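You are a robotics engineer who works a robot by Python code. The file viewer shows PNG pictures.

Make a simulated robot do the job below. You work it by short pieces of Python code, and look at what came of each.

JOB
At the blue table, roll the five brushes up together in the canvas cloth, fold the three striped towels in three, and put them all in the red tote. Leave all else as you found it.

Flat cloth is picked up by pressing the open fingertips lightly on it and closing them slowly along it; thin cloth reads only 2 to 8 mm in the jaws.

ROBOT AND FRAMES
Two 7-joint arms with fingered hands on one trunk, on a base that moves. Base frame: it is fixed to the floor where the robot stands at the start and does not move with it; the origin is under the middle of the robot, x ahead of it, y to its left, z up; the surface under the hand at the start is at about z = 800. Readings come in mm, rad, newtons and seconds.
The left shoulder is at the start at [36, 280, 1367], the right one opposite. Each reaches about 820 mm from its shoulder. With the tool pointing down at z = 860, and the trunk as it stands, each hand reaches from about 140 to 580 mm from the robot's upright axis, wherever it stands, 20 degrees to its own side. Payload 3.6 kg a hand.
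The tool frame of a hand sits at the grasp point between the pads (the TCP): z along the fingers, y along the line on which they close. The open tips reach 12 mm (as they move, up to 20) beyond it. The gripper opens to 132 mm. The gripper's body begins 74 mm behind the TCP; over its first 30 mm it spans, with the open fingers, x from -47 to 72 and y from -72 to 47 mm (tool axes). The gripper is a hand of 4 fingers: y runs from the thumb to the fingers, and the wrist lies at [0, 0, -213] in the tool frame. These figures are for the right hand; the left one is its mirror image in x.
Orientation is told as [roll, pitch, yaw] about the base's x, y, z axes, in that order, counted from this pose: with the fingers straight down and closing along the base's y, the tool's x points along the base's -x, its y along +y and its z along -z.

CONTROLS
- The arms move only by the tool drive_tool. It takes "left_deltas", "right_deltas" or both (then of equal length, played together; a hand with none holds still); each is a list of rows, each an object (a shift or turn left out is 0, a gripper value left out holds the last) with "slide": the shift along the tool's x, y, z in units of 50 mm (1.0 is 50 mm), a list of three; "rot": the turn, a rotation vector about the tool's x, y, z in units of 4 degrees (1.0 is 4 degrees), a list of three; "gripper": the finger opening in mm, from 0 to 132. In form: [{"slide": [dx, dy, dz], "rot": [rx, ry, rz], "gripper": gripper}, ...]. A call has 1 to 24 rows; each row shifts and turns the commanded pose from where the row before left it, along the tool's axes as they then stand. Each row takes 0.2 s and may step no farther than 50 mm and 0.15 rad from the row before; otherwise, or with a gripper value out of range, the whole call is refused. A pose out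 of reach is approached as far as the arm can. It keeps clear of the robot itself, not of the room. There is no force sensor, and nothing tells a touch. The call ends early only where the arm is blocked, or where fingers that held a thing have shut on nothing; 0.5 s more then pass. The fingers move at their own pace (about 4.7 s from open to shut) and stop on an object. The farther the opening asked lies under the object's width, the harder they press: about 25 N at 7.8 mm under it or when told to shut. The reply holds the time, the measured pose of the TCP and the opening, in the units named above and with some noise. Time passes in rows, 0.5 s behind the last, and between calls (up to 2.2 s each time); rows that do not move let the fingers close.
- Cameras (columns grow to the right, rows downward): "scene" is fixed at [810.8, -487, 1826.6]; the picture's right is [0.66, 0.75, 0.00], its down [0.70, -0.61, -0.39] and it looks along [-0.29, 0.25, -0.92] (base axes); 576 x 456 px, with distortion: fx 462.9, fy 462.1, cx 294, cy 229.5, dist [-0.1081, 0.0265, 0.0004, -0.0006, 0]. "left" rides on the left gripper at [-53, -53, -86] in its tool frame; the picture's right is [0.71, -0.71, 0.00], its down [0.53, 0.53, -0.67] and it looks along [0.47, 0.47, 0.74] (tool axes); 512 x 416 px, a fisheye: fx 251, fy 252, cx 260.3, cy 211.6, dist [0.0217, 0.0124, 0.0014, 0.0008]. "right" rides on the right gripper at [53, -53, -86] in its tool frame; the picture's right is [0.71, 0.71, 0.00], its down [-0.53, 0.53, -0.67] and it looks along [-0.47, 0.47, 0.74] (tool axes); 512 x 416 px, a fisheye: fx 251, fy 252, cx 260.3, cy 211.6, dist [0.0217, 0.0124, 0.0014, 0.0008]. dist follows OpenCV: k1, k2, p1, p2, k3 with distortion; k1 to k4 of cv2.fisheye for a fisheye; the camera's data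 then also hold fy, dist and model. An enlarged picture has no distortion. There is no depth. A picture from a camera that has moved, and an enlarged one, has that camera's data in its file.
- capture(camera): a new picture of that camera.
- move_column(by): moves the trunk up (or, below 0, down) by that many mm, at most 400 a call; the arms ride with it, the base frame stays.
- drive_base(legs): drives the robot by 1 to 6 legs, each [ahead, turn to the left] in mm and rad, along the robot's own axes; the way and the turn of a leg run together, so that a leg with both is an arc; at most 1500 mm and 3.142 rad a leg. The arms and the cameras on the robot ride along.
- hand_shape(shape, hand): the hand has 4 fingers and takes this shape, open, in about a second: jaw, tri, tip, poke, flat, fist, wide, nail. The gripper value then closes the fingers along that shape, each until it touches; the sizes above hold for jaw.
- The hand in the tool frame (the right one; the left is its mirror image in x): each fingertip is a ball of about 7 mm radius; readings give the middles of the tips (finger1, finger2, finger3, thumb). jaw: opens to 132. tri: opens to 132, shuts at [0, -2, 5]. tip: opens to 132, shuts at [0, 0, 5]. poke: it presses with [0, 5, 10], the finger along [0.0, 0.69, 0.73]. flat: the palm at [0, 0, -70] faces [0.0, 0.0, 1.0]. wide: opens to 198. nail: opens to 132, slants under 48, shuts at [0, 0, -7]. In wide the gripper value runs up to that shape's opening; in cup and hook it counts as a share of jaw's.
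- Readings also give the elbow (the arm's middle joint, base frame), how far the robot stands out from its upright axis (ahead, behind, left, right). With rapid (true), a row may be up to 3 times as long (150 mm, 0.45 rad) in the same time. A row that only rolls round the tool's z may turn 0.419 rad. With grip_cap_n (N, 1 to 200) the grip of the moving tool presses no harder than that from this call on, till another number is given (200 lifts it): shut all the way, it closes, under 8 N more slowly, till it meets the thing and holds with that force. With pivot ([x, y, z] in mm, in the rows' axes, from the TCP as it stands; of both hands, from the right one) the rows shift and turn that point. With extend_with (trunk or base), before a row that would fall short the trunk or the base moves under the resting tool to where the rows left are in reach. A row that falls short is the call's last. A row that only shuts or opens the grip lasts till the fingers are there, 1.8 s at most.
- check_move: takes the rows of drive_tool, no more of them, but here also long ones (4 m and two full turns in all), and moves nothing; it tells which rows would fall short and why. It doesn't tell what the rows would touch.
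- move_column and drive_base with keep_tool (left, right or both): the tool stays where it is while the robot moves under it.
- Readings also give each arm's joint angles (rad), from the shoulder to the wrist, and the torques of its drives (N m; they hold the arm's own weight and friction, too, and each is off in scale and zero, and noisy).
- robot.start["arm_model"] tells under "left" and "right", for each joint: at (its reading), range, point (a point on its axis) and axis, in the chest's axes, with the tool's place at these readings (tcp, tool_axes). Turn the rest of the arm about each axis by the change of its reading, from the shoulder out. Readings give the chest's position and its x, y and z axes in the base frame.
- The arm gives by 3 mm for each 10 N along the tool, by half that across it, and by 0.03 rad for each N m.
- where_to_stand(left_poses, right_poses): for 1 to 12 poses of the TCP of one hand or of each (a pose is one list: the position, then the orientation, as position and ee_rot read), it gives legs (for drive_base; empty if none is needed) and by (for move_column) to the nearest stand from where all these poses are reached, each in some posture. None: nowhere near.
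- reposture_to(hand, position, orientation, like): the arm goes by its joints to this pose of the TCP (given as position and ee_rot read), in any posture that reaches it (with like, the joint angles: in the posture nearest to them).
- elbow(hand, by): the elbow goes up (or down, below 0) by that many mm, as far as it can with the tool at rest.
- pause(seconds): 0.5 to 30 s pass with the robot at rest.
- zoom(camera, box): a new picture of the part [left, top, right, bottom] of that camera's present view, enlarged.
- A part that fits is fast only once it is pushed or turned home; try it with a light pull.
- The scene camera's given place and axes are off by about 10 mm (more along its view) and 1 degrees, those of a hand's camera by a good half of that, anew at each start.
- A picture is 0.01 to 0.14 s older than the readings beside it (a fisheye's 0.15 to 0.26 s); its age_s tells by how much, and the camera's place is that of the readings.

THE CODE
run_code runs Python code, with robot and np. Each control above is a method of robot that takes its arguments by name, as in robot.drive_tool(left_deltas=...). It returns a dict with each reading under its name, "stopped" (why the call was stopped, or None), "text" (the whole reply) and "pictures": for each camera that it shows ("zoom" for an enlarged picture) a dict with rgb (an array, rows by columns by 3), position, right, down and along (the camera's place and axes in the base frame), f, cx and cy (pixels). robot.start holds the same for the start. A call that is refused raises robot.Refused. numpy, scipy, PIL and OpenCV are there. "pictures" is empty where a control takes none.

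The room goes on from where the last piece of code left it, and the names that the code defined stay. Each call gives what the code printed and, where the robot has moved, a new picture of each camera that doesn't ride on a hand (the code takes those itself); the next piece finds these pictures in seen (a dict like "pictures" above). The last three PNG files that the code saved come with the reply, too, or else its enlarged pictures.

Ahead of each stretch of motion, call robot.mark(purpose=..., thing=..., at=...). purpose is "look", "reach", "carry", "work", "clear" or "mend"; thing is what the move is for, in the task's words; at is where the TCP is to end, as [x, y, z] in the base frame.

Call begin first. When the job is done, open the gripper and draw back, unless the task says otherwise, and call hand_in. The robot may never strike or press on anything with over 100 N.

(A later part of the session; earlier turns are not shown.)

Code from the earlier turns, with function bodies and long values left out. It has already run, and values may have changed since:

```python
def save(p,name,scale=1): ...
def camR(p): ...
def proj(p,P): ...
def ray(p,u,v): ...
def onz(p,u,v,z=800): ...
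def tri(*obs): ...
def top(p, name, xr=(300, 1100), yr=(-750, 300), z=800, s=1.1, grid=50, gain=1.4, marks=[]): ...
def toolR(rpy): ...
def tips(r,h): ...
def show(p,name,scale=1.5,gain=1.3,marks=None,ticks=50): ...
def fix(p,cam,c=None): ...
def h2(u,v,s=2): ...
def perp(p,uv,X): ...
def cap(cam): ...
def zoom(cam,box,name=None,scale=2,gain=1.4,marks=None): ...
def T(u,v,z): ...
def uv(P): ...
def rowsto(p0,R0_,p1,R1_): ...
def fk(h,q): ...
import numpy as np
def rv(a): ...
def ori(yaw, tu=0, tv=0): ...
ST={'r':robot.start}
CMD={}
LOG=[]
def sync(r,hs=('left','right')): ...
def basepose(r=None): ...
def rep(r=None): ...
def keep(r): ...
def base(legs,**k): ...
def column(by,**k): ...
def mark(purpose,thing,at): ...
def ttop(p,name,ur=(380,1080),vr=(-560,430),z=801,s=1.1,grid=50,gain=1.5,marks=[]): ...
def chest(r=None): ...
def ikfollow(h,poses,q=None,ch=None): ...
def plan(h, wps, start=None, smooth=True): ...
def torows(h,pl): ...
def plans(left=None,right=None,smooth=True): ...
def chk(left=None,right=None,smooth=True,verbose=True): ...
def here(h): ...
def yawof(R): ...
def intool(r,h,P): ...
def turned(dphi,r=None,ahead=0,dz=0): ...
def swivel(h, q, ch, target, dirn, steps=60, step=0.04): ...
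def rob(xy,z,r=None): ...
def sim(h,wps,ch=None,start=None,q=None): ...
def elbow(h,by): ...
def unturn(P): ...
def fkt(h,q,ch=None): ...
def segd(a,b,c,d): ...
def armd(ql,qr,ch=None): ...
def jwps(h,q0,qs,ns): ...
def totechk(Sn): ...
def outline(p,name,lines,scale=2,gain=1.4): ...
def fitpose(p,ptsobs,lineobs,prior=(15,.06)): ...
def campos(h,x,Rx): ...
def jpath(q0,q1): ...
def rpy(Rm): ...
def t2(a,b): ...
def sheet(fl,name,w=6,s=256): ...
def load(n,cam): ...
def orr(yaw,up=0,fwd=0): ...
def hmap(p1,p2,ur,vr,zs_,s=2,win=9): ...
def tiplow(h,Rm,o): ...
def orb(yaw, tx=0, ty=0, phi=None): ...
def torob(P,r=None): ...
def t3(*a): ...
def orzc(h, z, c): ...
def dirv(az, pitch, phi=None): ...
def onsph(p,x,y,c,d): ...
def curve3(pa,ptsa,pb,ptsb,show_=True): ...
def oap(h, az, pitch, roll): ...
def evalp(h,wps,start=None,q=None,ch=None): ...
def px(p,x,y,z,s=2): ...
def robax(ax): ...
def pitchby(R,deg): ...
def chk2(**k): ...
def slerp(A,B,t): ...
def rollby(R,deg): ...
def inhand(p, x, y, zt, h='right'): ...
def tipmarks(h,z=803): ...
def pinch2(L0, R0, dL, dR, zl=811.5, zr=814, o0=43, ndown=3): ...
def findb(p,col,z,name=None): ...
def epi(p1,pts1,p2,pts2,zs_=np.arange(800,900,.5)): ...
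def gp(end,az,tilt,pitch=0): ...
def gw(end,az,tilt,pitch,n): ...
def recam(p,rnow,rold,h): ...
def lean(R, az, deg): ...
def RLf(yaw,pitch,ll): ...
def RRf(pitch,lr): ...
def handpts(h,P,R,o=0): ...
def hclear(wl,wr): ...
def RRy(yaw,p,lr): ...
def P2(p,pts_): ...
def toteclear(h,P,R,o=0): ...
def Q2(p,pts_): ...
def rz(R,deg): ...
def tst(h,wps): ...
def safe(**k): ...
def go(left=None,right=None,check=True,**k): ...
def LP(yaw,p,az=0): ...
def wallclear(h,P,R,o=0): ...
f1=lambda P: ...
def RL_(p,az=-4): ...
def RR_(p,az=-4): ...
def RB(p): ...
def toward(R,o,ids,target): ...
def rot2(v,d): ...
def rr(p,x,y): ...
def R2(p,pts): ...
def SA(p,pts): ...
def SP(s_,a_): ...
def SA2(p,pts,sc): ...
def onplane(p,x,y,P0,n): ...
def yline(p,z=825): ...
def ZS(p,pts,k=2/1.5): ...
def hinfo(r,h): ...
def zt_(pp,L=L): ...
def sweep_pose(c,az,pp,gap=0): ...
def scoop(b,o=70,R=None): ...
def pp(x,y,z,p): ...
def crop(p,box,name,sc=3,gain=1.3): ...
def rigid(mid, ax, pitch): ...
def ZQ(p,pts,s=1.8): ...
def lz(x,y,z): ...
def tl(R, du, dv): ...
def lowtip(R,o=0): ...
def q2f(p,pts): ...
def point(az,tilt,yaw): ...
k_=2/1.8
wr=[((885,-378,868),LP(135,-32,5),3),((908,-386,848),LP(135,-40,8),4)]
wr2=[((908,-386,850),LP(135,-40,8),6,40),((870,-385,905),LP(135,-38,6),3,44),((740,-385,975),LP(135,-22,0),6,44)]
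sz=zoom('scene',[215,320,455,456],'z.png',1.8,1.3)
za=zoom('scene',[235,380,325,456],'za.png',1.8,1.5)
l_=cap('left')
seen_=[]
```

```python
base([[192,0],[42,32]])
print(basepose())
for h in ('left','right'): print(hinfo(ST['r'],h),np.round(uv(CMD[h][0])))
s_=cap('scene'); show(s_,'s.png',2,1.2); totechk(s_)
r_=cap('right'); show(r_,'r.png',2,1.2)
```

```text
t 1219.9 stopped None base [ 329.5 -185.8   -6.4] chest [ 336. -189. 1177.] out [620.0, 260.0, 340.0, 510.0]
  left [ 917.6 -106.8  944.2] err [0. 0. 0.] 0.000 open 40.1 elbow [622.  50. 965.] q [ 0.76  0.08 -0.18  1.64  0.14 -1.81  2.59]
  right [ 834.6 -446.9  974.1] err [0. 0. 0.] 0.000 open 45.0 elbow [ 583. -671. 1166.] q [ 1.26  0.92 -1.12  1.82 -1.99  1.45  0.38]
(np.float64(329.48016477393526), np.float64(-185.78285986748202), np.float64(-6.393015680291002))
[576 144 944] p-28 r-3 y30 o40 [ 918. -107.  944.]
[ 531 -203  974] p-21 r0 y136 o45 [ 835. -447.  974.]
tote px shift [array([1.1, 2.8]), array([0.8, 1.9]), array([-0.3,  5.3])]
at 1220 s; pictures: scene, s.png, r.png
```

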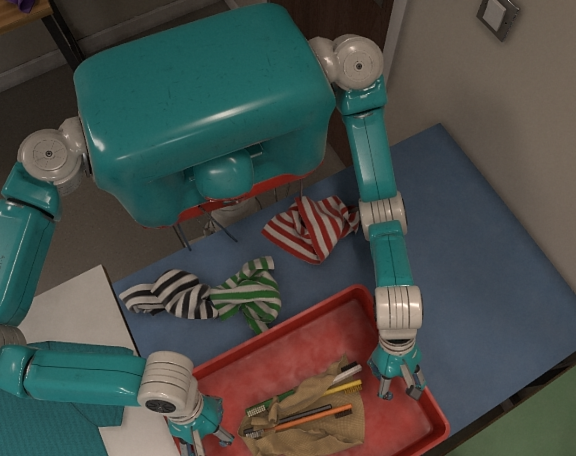

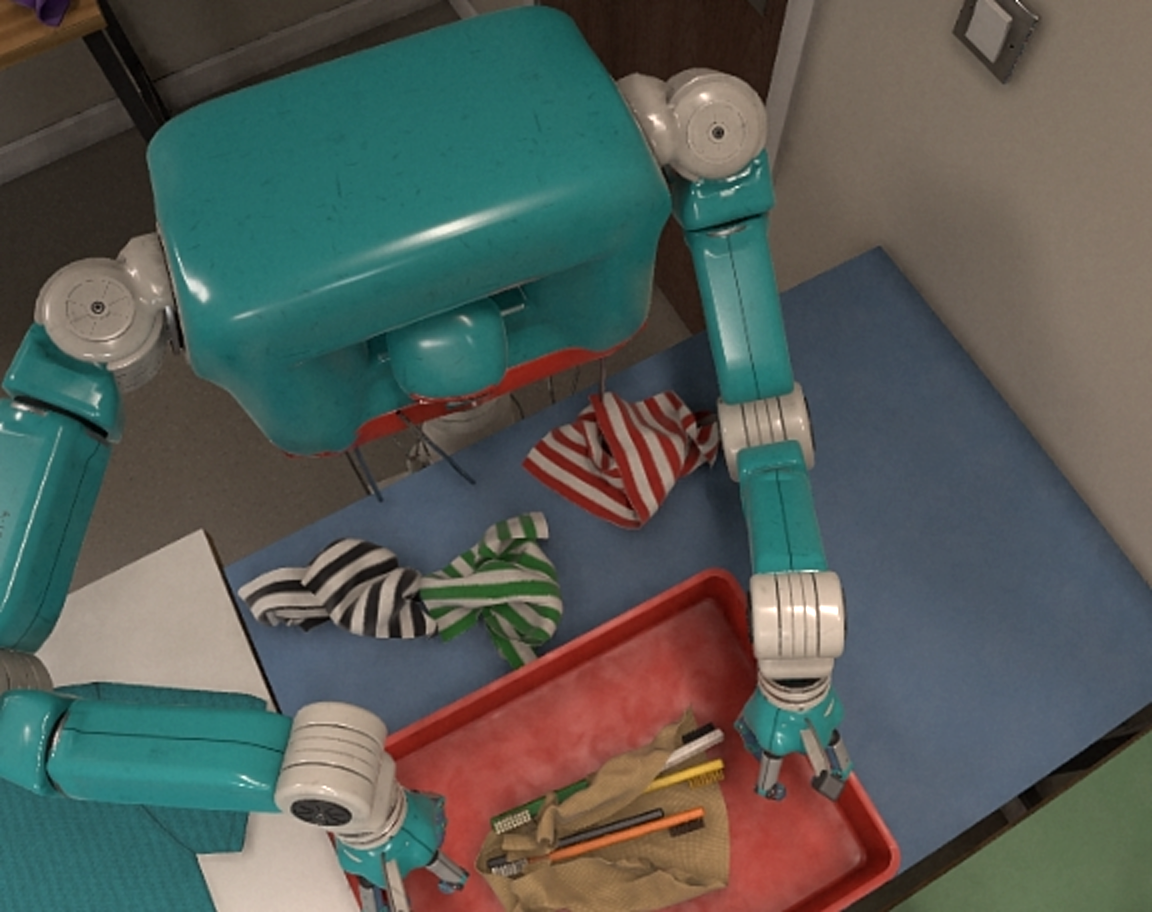

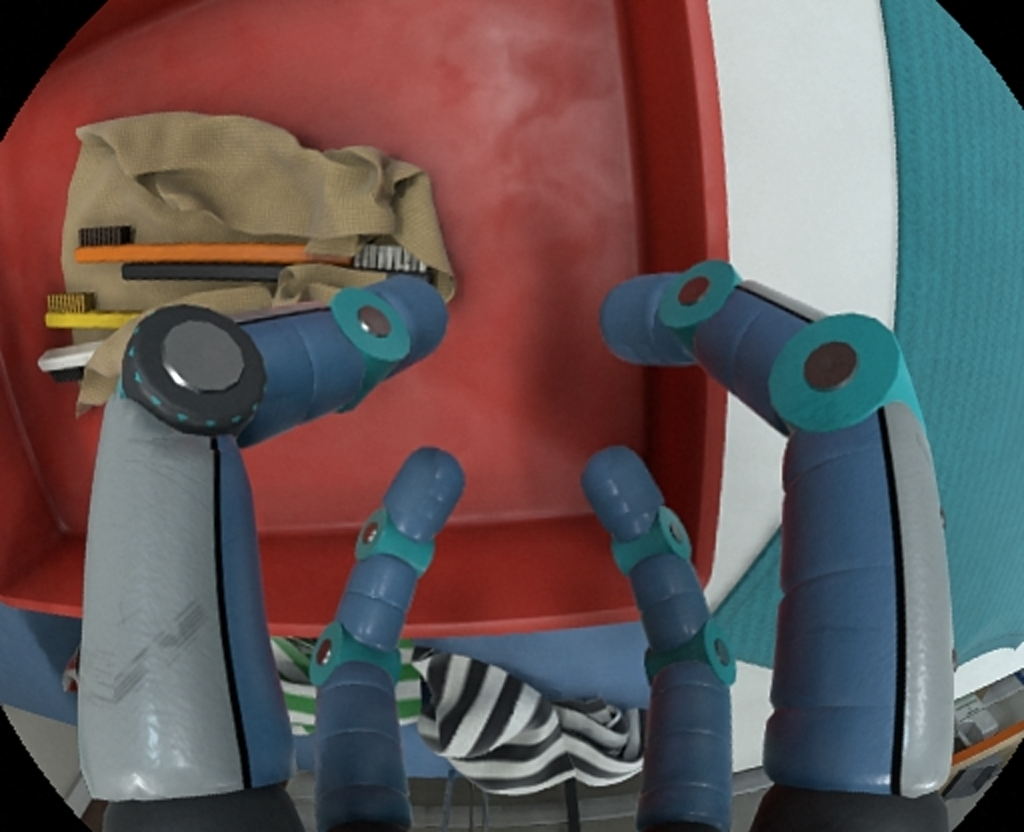

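```python
print('green',ZQ(za,[(168,345,814),(360,262,816),(470,195,818),(655,120,815)]),'bristle tops',ZQ(za,[(195,362,828),(355,292,828)]))
print('inner corner R',ZQ(za,[(245,540,828),(225,470,822),(230,398,820),(510,360,828)]),'black head',ZQ(za,[(143,555,820)]),'outer corner R',ZQ(za,[(472,525,825)]))
print('heads',ZQ(sz,[(623,360,818),(625,425,820),(585,528,822),(498,531,820)]))
print('flap',ZQ(sz,[(555,298,825),(540,335,820),(520,385,822),(505,420,822),(440,500,822),(330,560,815),(480,370,808),(380,415,808),(340,455,810)]))
print('far',ZQ(sz,[(638,692,808),(500,735,808),(350,757,808),(210,765,808),(100,650,808),(490,655,815),(380,630,815),(260,645,822),(600,450,806),(636,570,806)]))
l_=cap('left'); show(l_,'l.png',2,1.4)
```

```text
green [(823, -387), (828, -346), (827, -320), (833, -280)] bristle tops [(829, -383), (833, -348)]
inner corner R [(863, -388), (850, -387), (838, -380), (859, -327)] black head [(855, -408)] outer corner R [(882, -348)]
heads [(859, -127), (886, -143), (918, -186), (898, -224)]
flap [(816, -142), (828, -158), (844, -179), (855, -195), (872, -242), (870, -303), (827, -192), (822, -248), (829, -275)]
far [(994, -201), (978, -269), (951, -337), (922, -397), (852, -421), (945, -256), (909, -297), (887, -351), (890, -158), (947, -172)]
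at 1220 s; pictures: l.png
```

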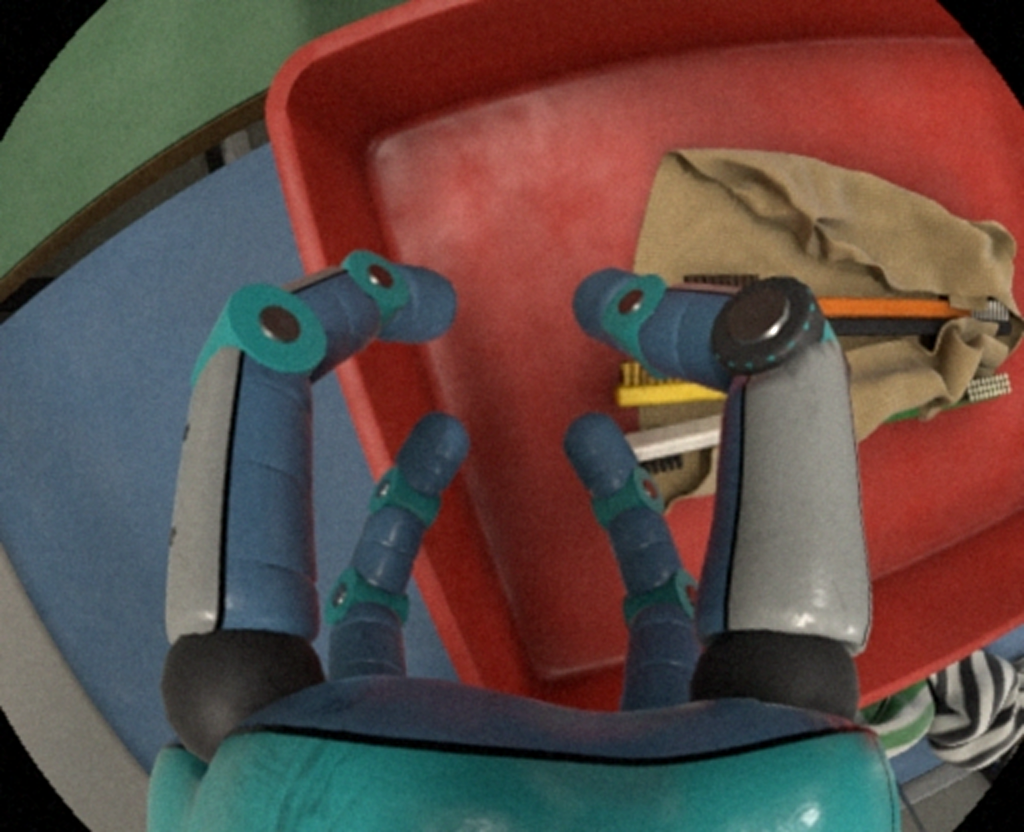

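```python
HD=basepose()[2]
def TP(yaw,p,taz=0): return LP(yaw,p,taz-HD)   # azimuth given in the table frame
RL=TP(405,-8,-3); RR=TP(135,-3,-5)
wl=[((870,-135,925),TP(402,-20,-5),3,40),((826,-160,872),RL,5,40)]
wr=[((828,-400,935),TP(135,-12,-5),3,36),((825,-368,872),RR,5,36)]
tst('left',wl);tst('right',wr);print(hclear(wl,wr),[toteclear('left',w[0],w[1],40) for w in wl],[toteclear('right',w[0],w[1],40) for w in wr])
mark('reach','green brush',(825,-368,820))
go(left=wl,right=wr)
l_=cap('left'); show(l_,'l.png',2,1.5); r_=cap('right'); show(r_,'r.png',2,1.2)
zl=zoom('left',[200,110,330,240],'zl.png',2,2.0)
```

```text
left q [ 0.7  -0.13 -0.24  1.51  0.04 -2.01  2.91] elbow vmax 37 zmin 951 rob [237. 207. 951.] err 5.4 ['left hand would fall short: row 7 (row 7: joint 6, 7 at its end (1 is at the shoulder); short by 7.0 mm and 0.035 rad; another posture of the arm reaches the last pose; w']
right q [ 1.23  0.57 -1.21  1.42 -1.85  1.47  0.26] elbow vmax -584 zmin 1113 rob [ 337. -363. 1113.] err 0.0 ['every row is in reach']
[158, 99] [42, 47] [77, 51]
Traceback (most recent call last):
  File "code534", line 8, in <module>
    go(left=wl,right=wr)
    ~~^^^^^^^^^^^^^^^^^^
  File "code304", line 7, in go
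    assert 'would fall short' not in t_,[l for l in t_.split('\n') if 'short' in l]
           ^^^^^^^^^^^^^^^^^^^^^^^^^^^^
AssertionError: ['left hand would fall short: row 7 (row 7: joint 6, 7 at its end (1 is at the shoulder); short by 7.0 mm and 0.035 rad; another posture of the arm reaches the last pose; with extend_with the robot looks for a place from which the rows are in reach)']
at 1220 s; pictures: scene
```

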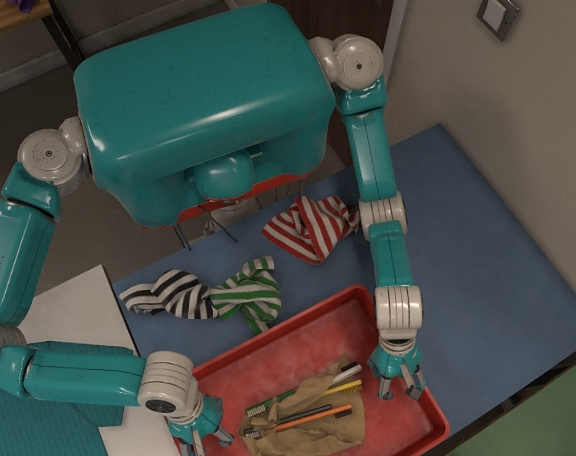

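```python
RL=TP(402,-18,-3)
wl=[((870,-135,920),TP(400,-25,-5),3,40),((828,-160,868),RL,5,40)]
tst('left',wl);print([toteclear('left',w[0],w[1],40) for w in wl])
go(left=wl,right=wr)
l_=cap('left'); show(l_,'l.png',2,1.5); r_=cap('right'); show(r_,'r.png',2,1.2)
zl=zoom('left',[200,110,330,240],'zl.png',2,2.0)
```

```text
left q [ 0.6  -0.11 -0.33  1.64 -0.04 -1.92  2.87] elbow vmax 40 zmin 931 rob [215. 217. 931.] err 0.0 ['every row is in reach']
[37, 45]
t 1222.7 stopped None base [ 329.4 -185.9   -6.4] chest [ 336. -189. 1177.] out [610.0, 250.0, 350.0, 430.0]
  left [ 828.3 -160.5  868.3] err [ 0.3 -0.5  0.3] 0.004 open 40.1 elbow [563.  -1. 930.] q [ 0.6  -0.13 -0.31  1.64 -0.08 -1.92  2.84]
  right [ 825.5 -367.7  872.2] err [0.5 0.3 0.2] 0.001 open 36.4 elbow [ 624. -585. 1114.] q [ 1.24  0.57 -1.21  1.42 -1.85  1.48  0.26]
at 1223 s; pictures: scene, l.png, r.png, zl.png
```

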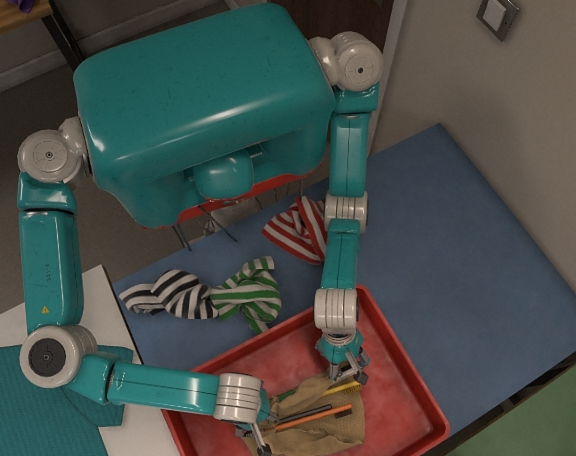

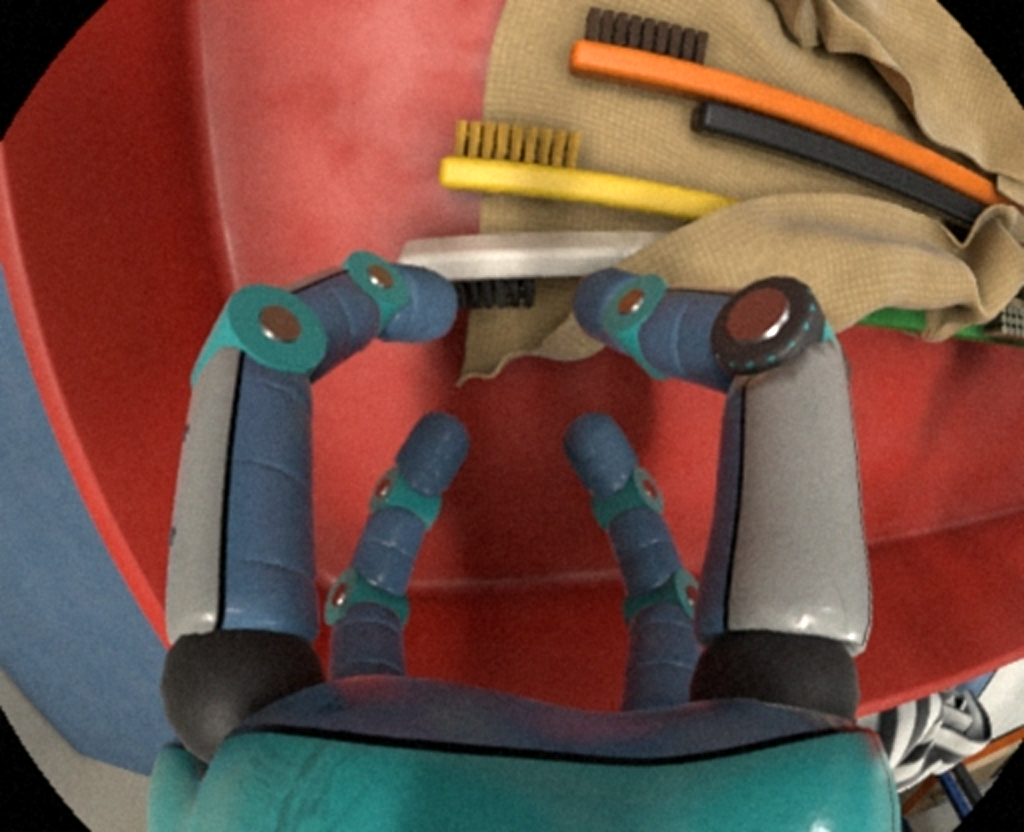

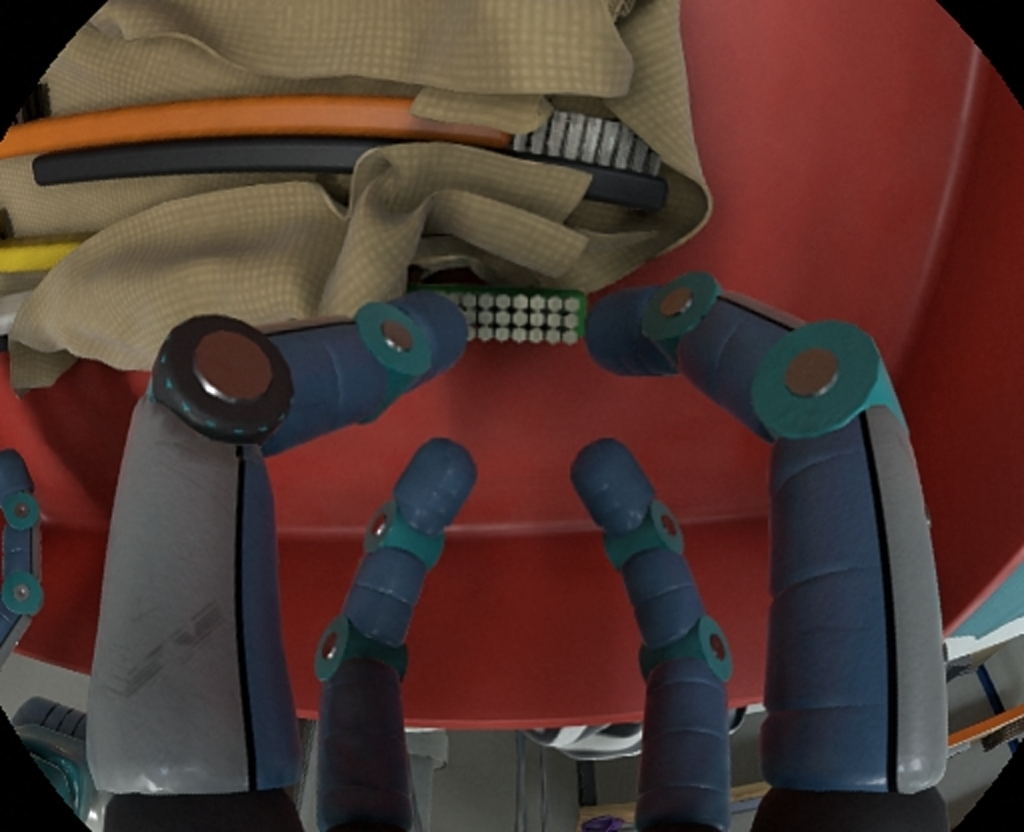

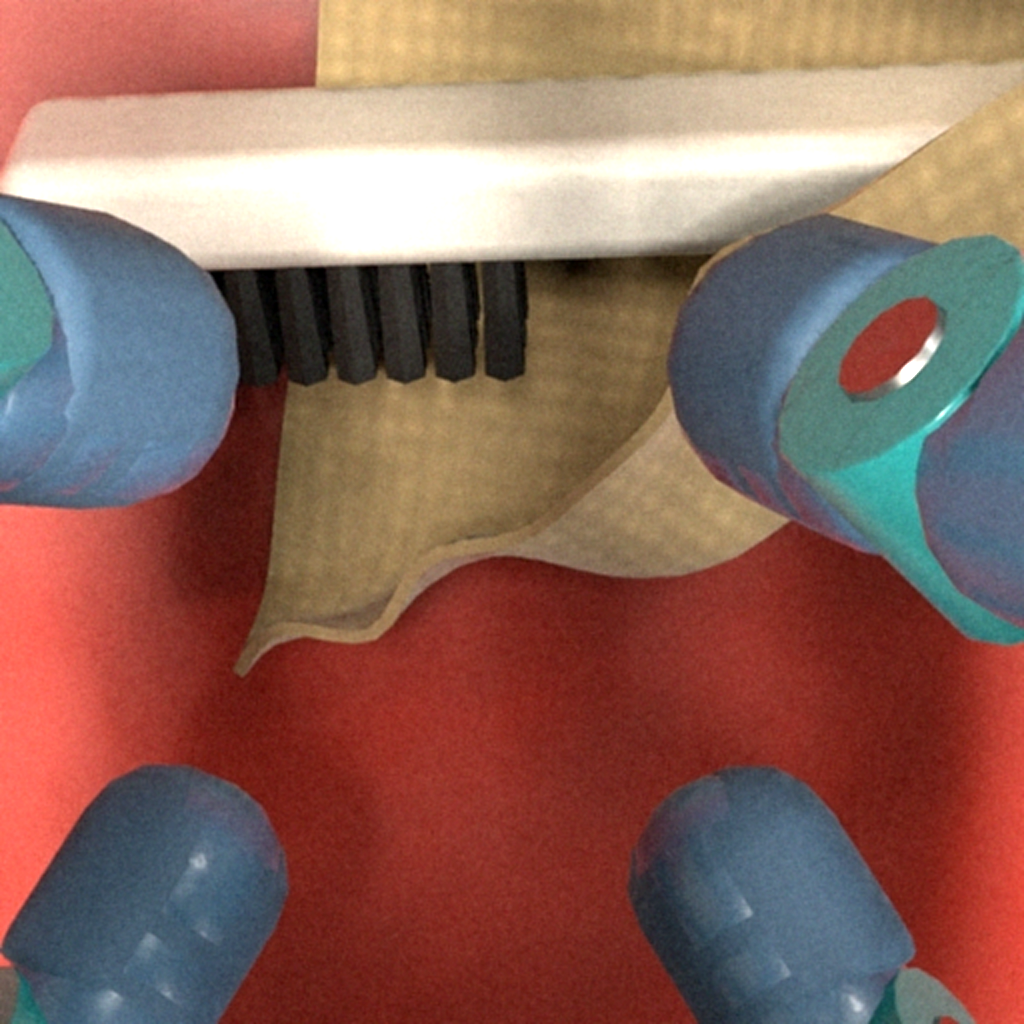

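```python
t3((zl,240,672),(sz,555*k_,298*k_))
t3((zl,440,548),(sz,540*k_,335*k_))
t3((zl,380,632),(sz,541*k_,317*k_))
t3((r_,572,318),(za,196*k_,362*k_))
t3((r_,470,318),(za,302*k_,314*k_))
t3((r_,590,172),(za,245*k_,540*k_))
print(Q2(r_,[(585,291,818),(585,340,818),(420,287,818)]))
zr=zoom('right',[190,90,320,220],'zr.png',2,2.0)
```

```text
uv [ 816. -141.  822.] rob [479.  99. 822.] [0.7, 0.7]
uv [ 829. -159.  834.] rob [493.  82. 834.] [0.3, 0.3]
uv [ 821. -154.  830.] rob [485.  87. 830.] [0.3, 0.3]
uv [ 830. -381.  837.] rob [ 519. -138.  837.] [1.1, 1.1]
uv [ 833. -357.  841.] rob [ 520. -114.  841.] [2.0, 2.0]
uv [ 863. -388.  823.] rob [ 552. -141.  823.] [1.4, 1.4]
[(828, -385), (812, -385), (833, -339)]
at 1223 s; pictures: zr.png
```

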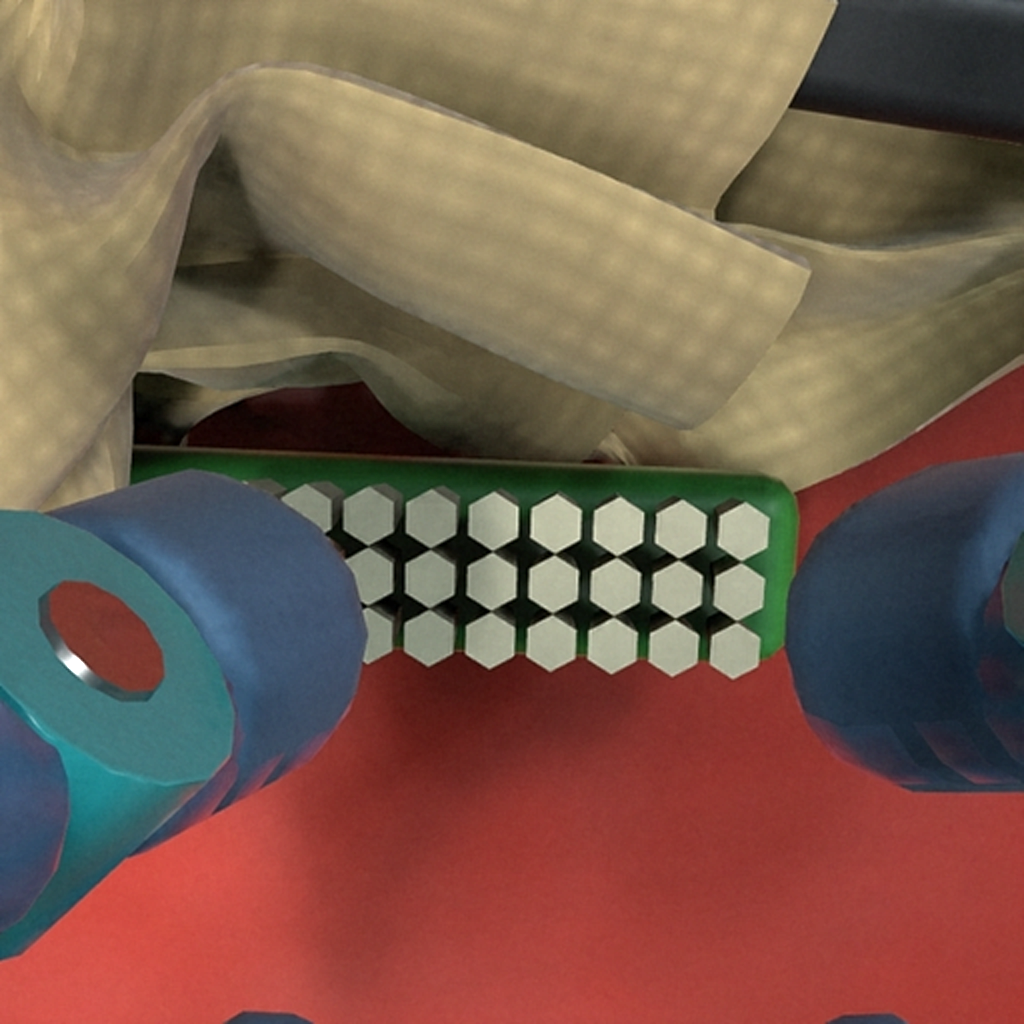

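```python
RL=rz(pitchby(orb(405-50),-14),-HD)   # fingers across the standing edge
print(np.round(lowtip(RL,24),1))
PLc=np.array([823.5,-153.5,827.])
wl=[(tuple(PLc+[0,0,22]),RL,7,24),(tuple(PLc),RL,3,24)]
RR=TP(135,0,-6)
wr=[((828.5,-366,858),RR,7,34),((828.5,-366,836),RR,3,34)]
tst('left',wl);tst('right',wr);print(hclear(wl,wr),[toteclear('left',w[0],w[1],24) for w in wl])
go(left=wl,right=wr)
l_=cap('left'); show(l_,'l.png',2,1.6); r_=cap('right'); show(r_,'r.png',2,1.3)
```

```text
[[-17.2   1.7  -9.4]
 [  2.8  18.9  -4.5]
 [ 19.6  -1.7  -0.3]
 [ -0.4 -18.9  -5.3]]
left q [ 0.63  0.04 -0.47  1.55  0.17 -1.85  2.26] elbow vmax 43 zmin 931 rob [228. 255. 933.] err 0.0 ['every row is in reach']
right q [ 1.2   0.5  -1.23  1.28 -1.85  1.44  0.2 ] elbow vmax -567 zmin 1095 rob [ 336. -346. 1095.] err 0.0 ['every row is in reach']
[85, 85] [29, 29]
t 1225.1 stopped None base [ 329.4 -185.9   -6.4] chest [ 336. -189. 1177.] out [620.0, 260.0, 340.0, 410.0]
  left [ 823.6 -154.7  827.6] err [ 0.1 -1.2  0.6] 0.003 open 24.5 elbow [583.  40. 933.] q [ 0.62  0.03 -0.47  1.56  0.16 -1.86  2.26]
  right [ 829.4 -366.   835.9] err [ 0.9 -0.  -0.1] 0.006 open 33.7 elbow [ 625. -568. 1096.] q [ 1.2   0.51 -1.23  1.29 -1.85  1.44  0.2 ]
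at 1225 s; pictures: scene, l.png, r.png
```

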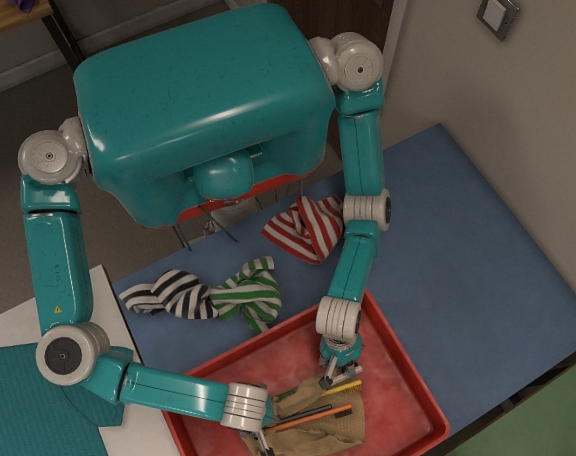

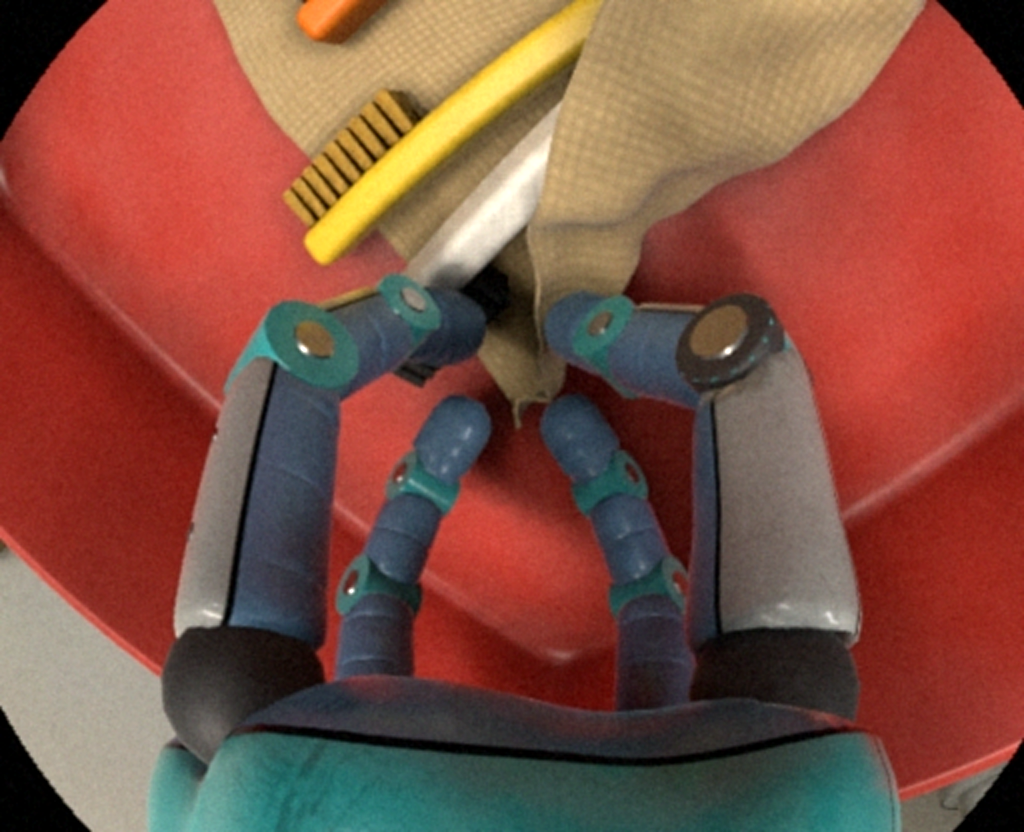

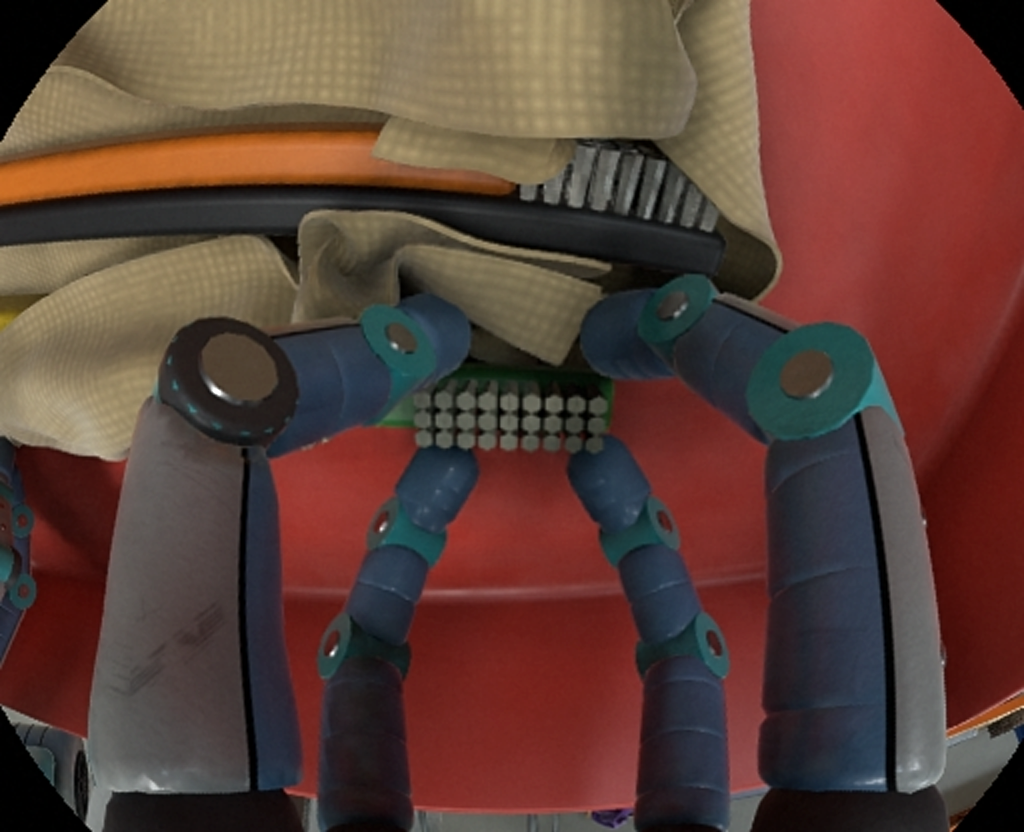

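```python
mark('mend','green brush',(815,-455,880))
go(left=[(tuple(PLc+[1.5,-3,-2.5]),RL,6,0),(None,None,3)],right=[((826,-365,837),RR,6,0),(None,None,3)],smooth=False,check=False,grip_cap_n=7)
print(ST['r']['left_fingertips'],ST['r']['right_fingertips'])
r0=cap('right'); show(r0,'r0.png',2,1.3)
go(right=[((822.5,-395,839),RR,6)])
l_=cap('left'); show(l_,'l.png',2,1.6); r_=cap('right'); show(r_,'r.png',2,1.3)
```

```text
t 1228.8 stopped None base [ 329.4 -185.9   -6.4] chest [ 336. -189. 1177.] out [620.0, 260.0, 340.0, 410.0]
  left [ 825.6 -157.6  825.1] err [ 0.6 -1.1  0.6] 0.003 open 0.0 elbow [584.  39. 934.] q [ 0.63  0.02 -0.47  1.54  0.16 -1.84  2.26]
  right [ 826.9 -365.   837.2] err [0.9 0.  0.2] 0.006 open 14.2 elbow [ 625. -569. 1097.] q [ 1.2   0.51 -1.23  1.3  -1.85  1.44  0.22]
[[-6.2, -0.1, 11.1], [-0.2, 5.2, 9.5], [6.5, -0.1, 10.3], [0.2, -6.3, 6.5]] [[16.1, 0.3, 5.0], [0.5, 14.1, 6.2], [-14.4, 0.2, 6.5], [0.7, -15.2, 6.7]]
t 1230.3 stopped None base [ 329.4 -185.9   -6.4] chest [ 336. -189. 1177.] out [620.0, 260.0, 340.0, 440.0]
  left [ 825.5 -157.6  825.1] err [ 0.5 -1.1  0.6] 0.003 open 0.0 elbow [584.  39. 934.] q [ 0.63  0.02 -0.47  1.54  0.16 -1.84  2.26]
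  right [ 822.4 -395.1  839. ] err [-0.1 -0.1  0. ] 0.006 open 14.2 elbow [ 615. -595. 1099.] q [ 1.18  0.59 -1.23  1.36 -1.84  1.44  0.19]
at 1231 s; pictures: scene, r0.png, l.png, r.png
```

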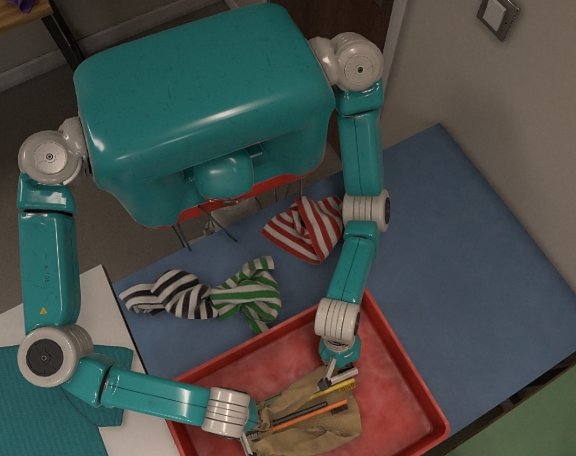

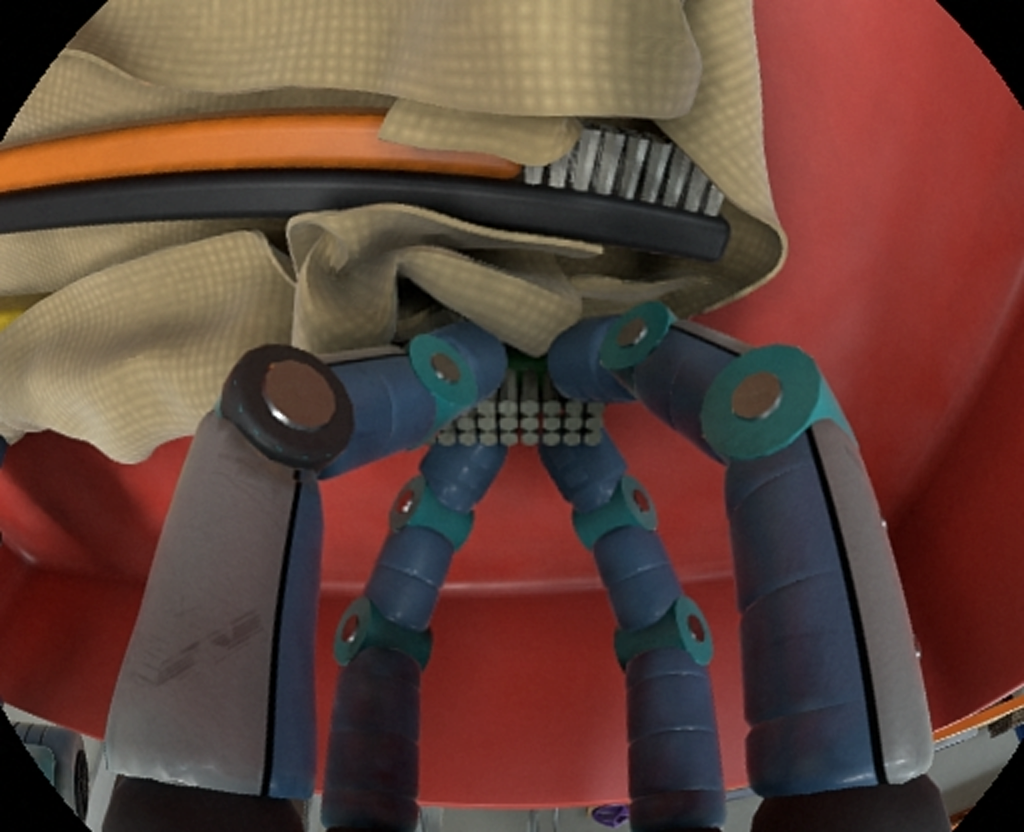

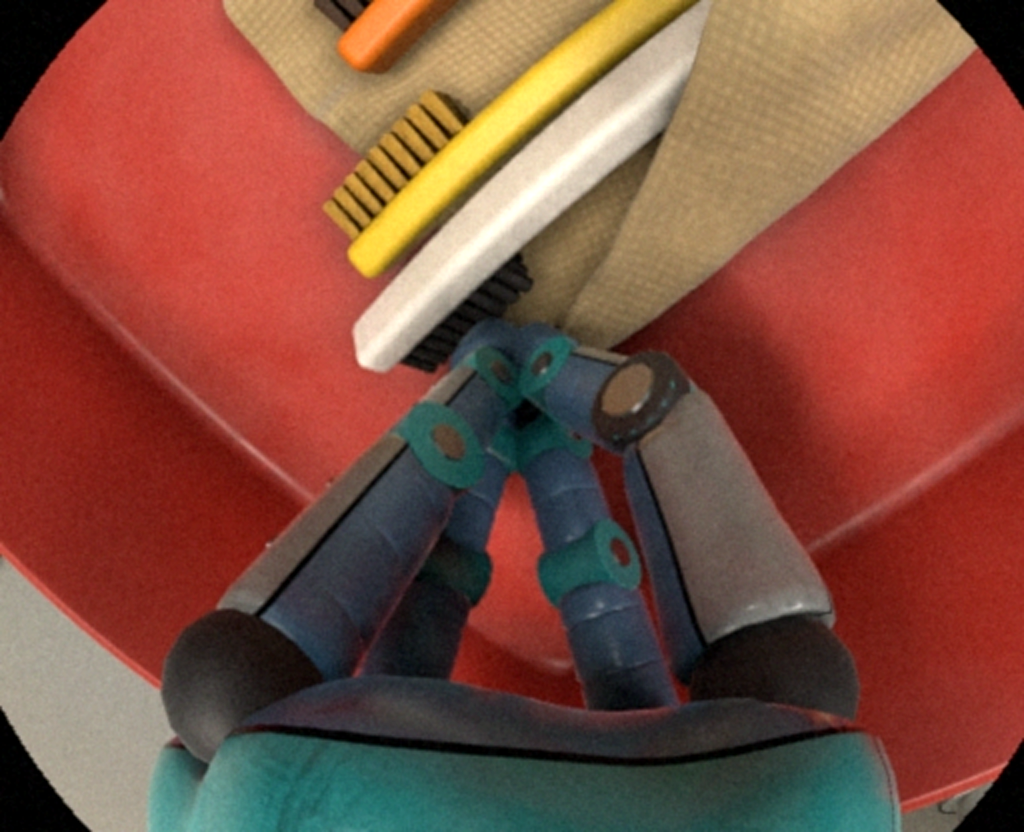

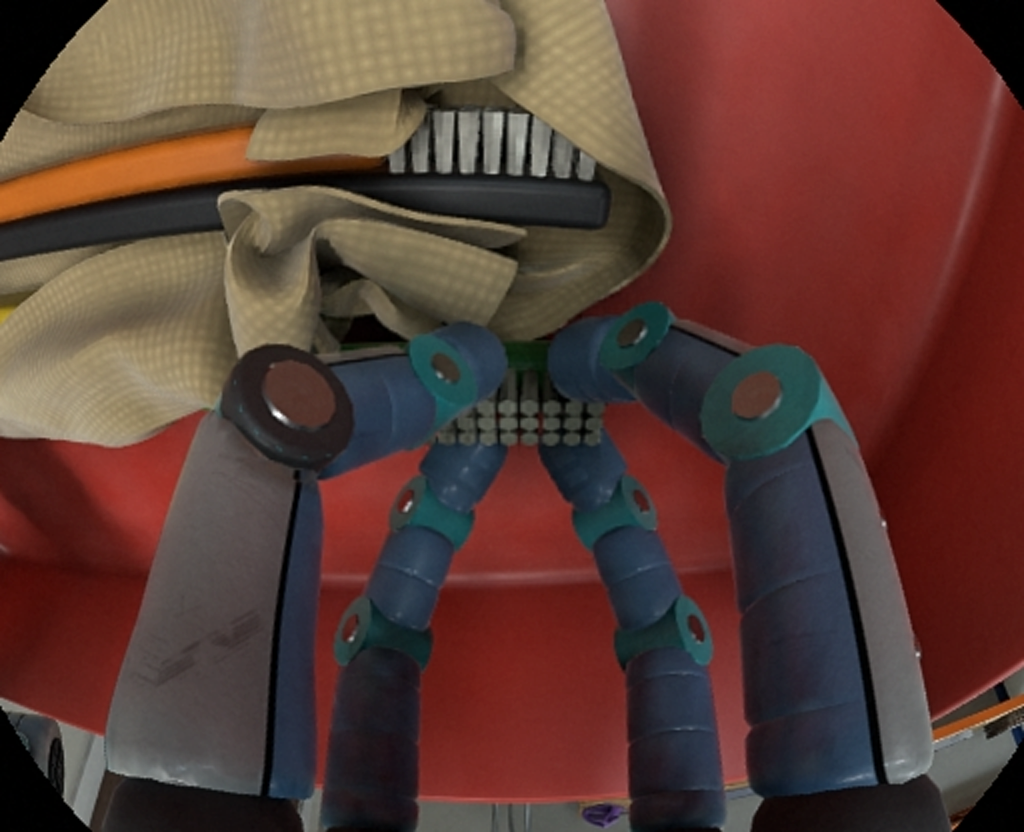

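```python
RR2=tl(RR,0,3)
wr=[((816,-453,841),RR,9)]
print(toteclear('right',wr[0][0],RR,14))
go(right=wr)
l_=cap('left'); show(l_,'l.png',2,1.6); r_=cap('right'); show(r_,'r.png',2,1.3)
sz=zoom('scene',[215,320,455,456],'z.png',1.8,1.3)
```

```text
7
t 1235.5 stopped None base [ 329.4 -185.9   -6.4] chest [ 336. -189. 1177.] out [620.0, 260.0, 340.0, 480.0]
  left [ 825.6 -157.5  825. ] err [ 0.6 -1.   0.5] 0.003 open 0.0 elbow [584.  39. 934.] q [ 0.63  0.02 -0.47  1.54  0.16 -1.84  2.26]
  right [ 816.6 -453.5  841.4] err [ 0.6 -0.5  0.4] 0.006 open 14.2 elbow [ 594. -636. 1106.] q [ 1.14  0.74 -1.21  1.43 -1.82  1.42  0.11]
at 1235 s; pictures: scene, l.png, r.png, z.png
```

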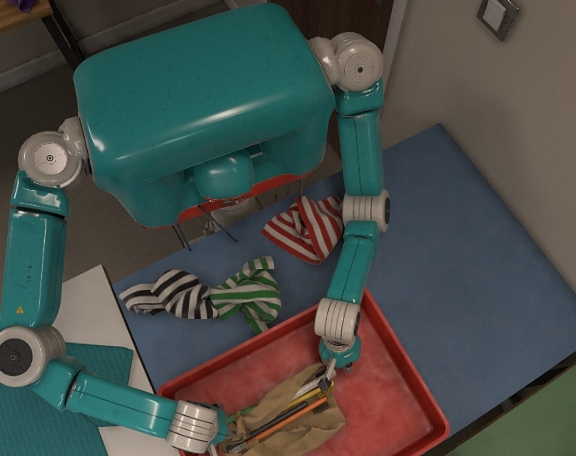

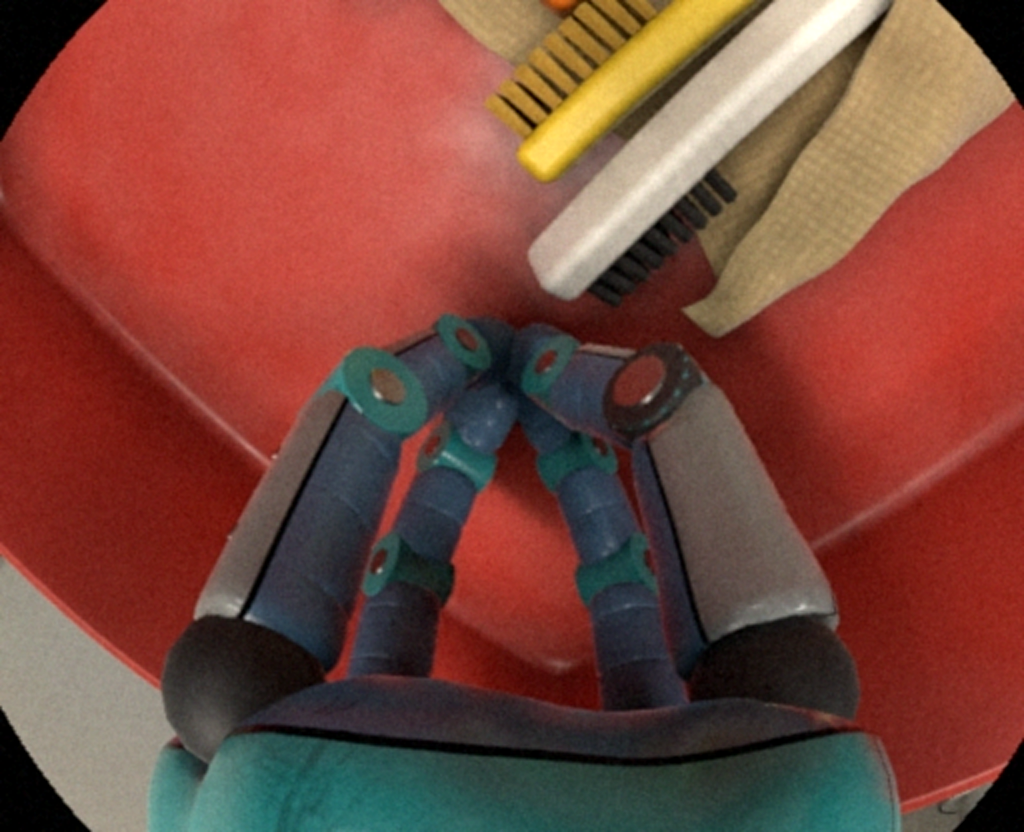

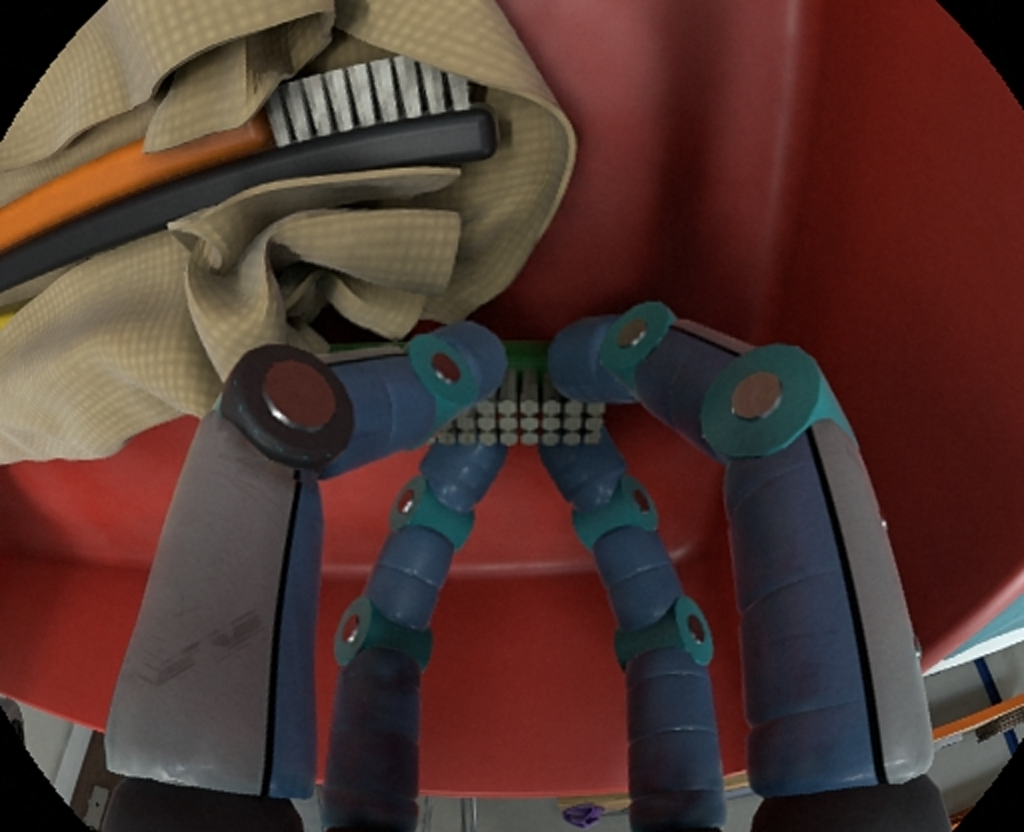

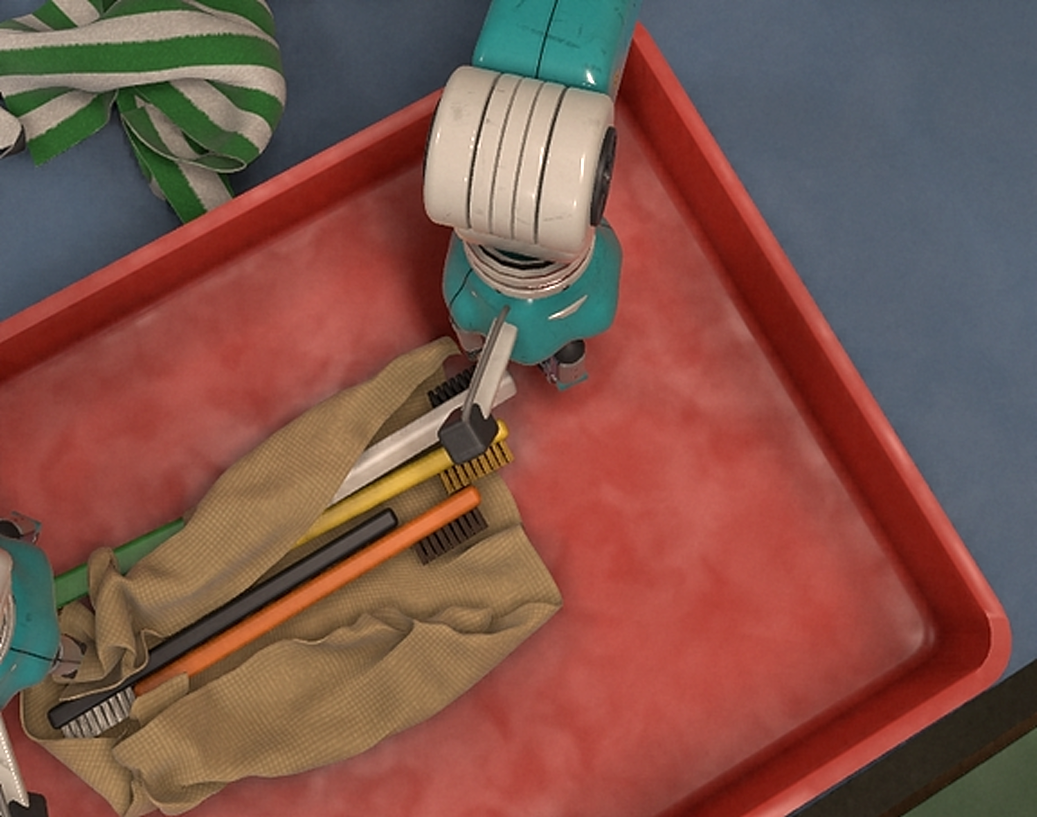

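```python
print('flap',ZQ(sz,[(462,350,815),(445,337,810),(400,360,808),(320,402,808),(230,465,808),(185,518,812),(430,385,818),(370,450,822),(330,510,822),(250,580,820)]))
print('L',Q2(l_,[(685,312,815),(720,338,810),(830,265,810),(910,185,810),(760,220,818),(830,110,822),(620,300,812),(735,195,812)]))
RL=TP(402,-14,0)
wl=[((826,-185,862),TP(380,-15,0),4,22),((828,-232,858),RL,5,42)]
tst('left',wl); print(hclear([wl[-1]],[(uv(CMD['right'][0]),CMD['right'][1])]))
mark('mend','canvas cloth',(828,-235,822))
go(left=wl)
l_=cap('left'); show(l_,'l.png',2,1.6)
```

```text
flap [(815, -196), (805, -200), (803, -226), (802, -272), (806, -326), (818, -357), (822, -219), (835, -261), (850, -292), (859, -342)]
L [(811, -194), (800, -196), (796, -226), (798, -252), (817, -219), (824, -243), (822, -185), (822, -219)]
left q [ 0.74 -0.27 -0.3   1.34 -0.12 -1.85  2.98] elbow vmax 28 zmin 936 rob [229. 161. 962.] err 0.0 ["left hand would fall short: row 8, 9 (row 8: the arm would meet the robot's body; short by 3.0 mm and 0.017 rad; another posture of the arm reaches the last pose; with ex"]
[115]
Traceback (most recent call last):
  File "code540", line 7, in <module>
    go(left=wl)
    ~~^^^^^^^^^
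  File "code304", line 7, in go
    assert 'would fall short' not in t_,[l for l in t_.split('\n') if 'short' in l]
           ^^^^^^^^^^^^^^^^^^^^^^^^^^^^
AssertionError: ["left hand would fall short: row 8, 9 (row 8: the arm would meet the robot's body; short by 3.0 mm and 0.017 rad; another posture of the arm reaches the last pose; with extend_with the robot looks for a place from which the rows are in reach)"]
at 1235 s; pictures: scene
```

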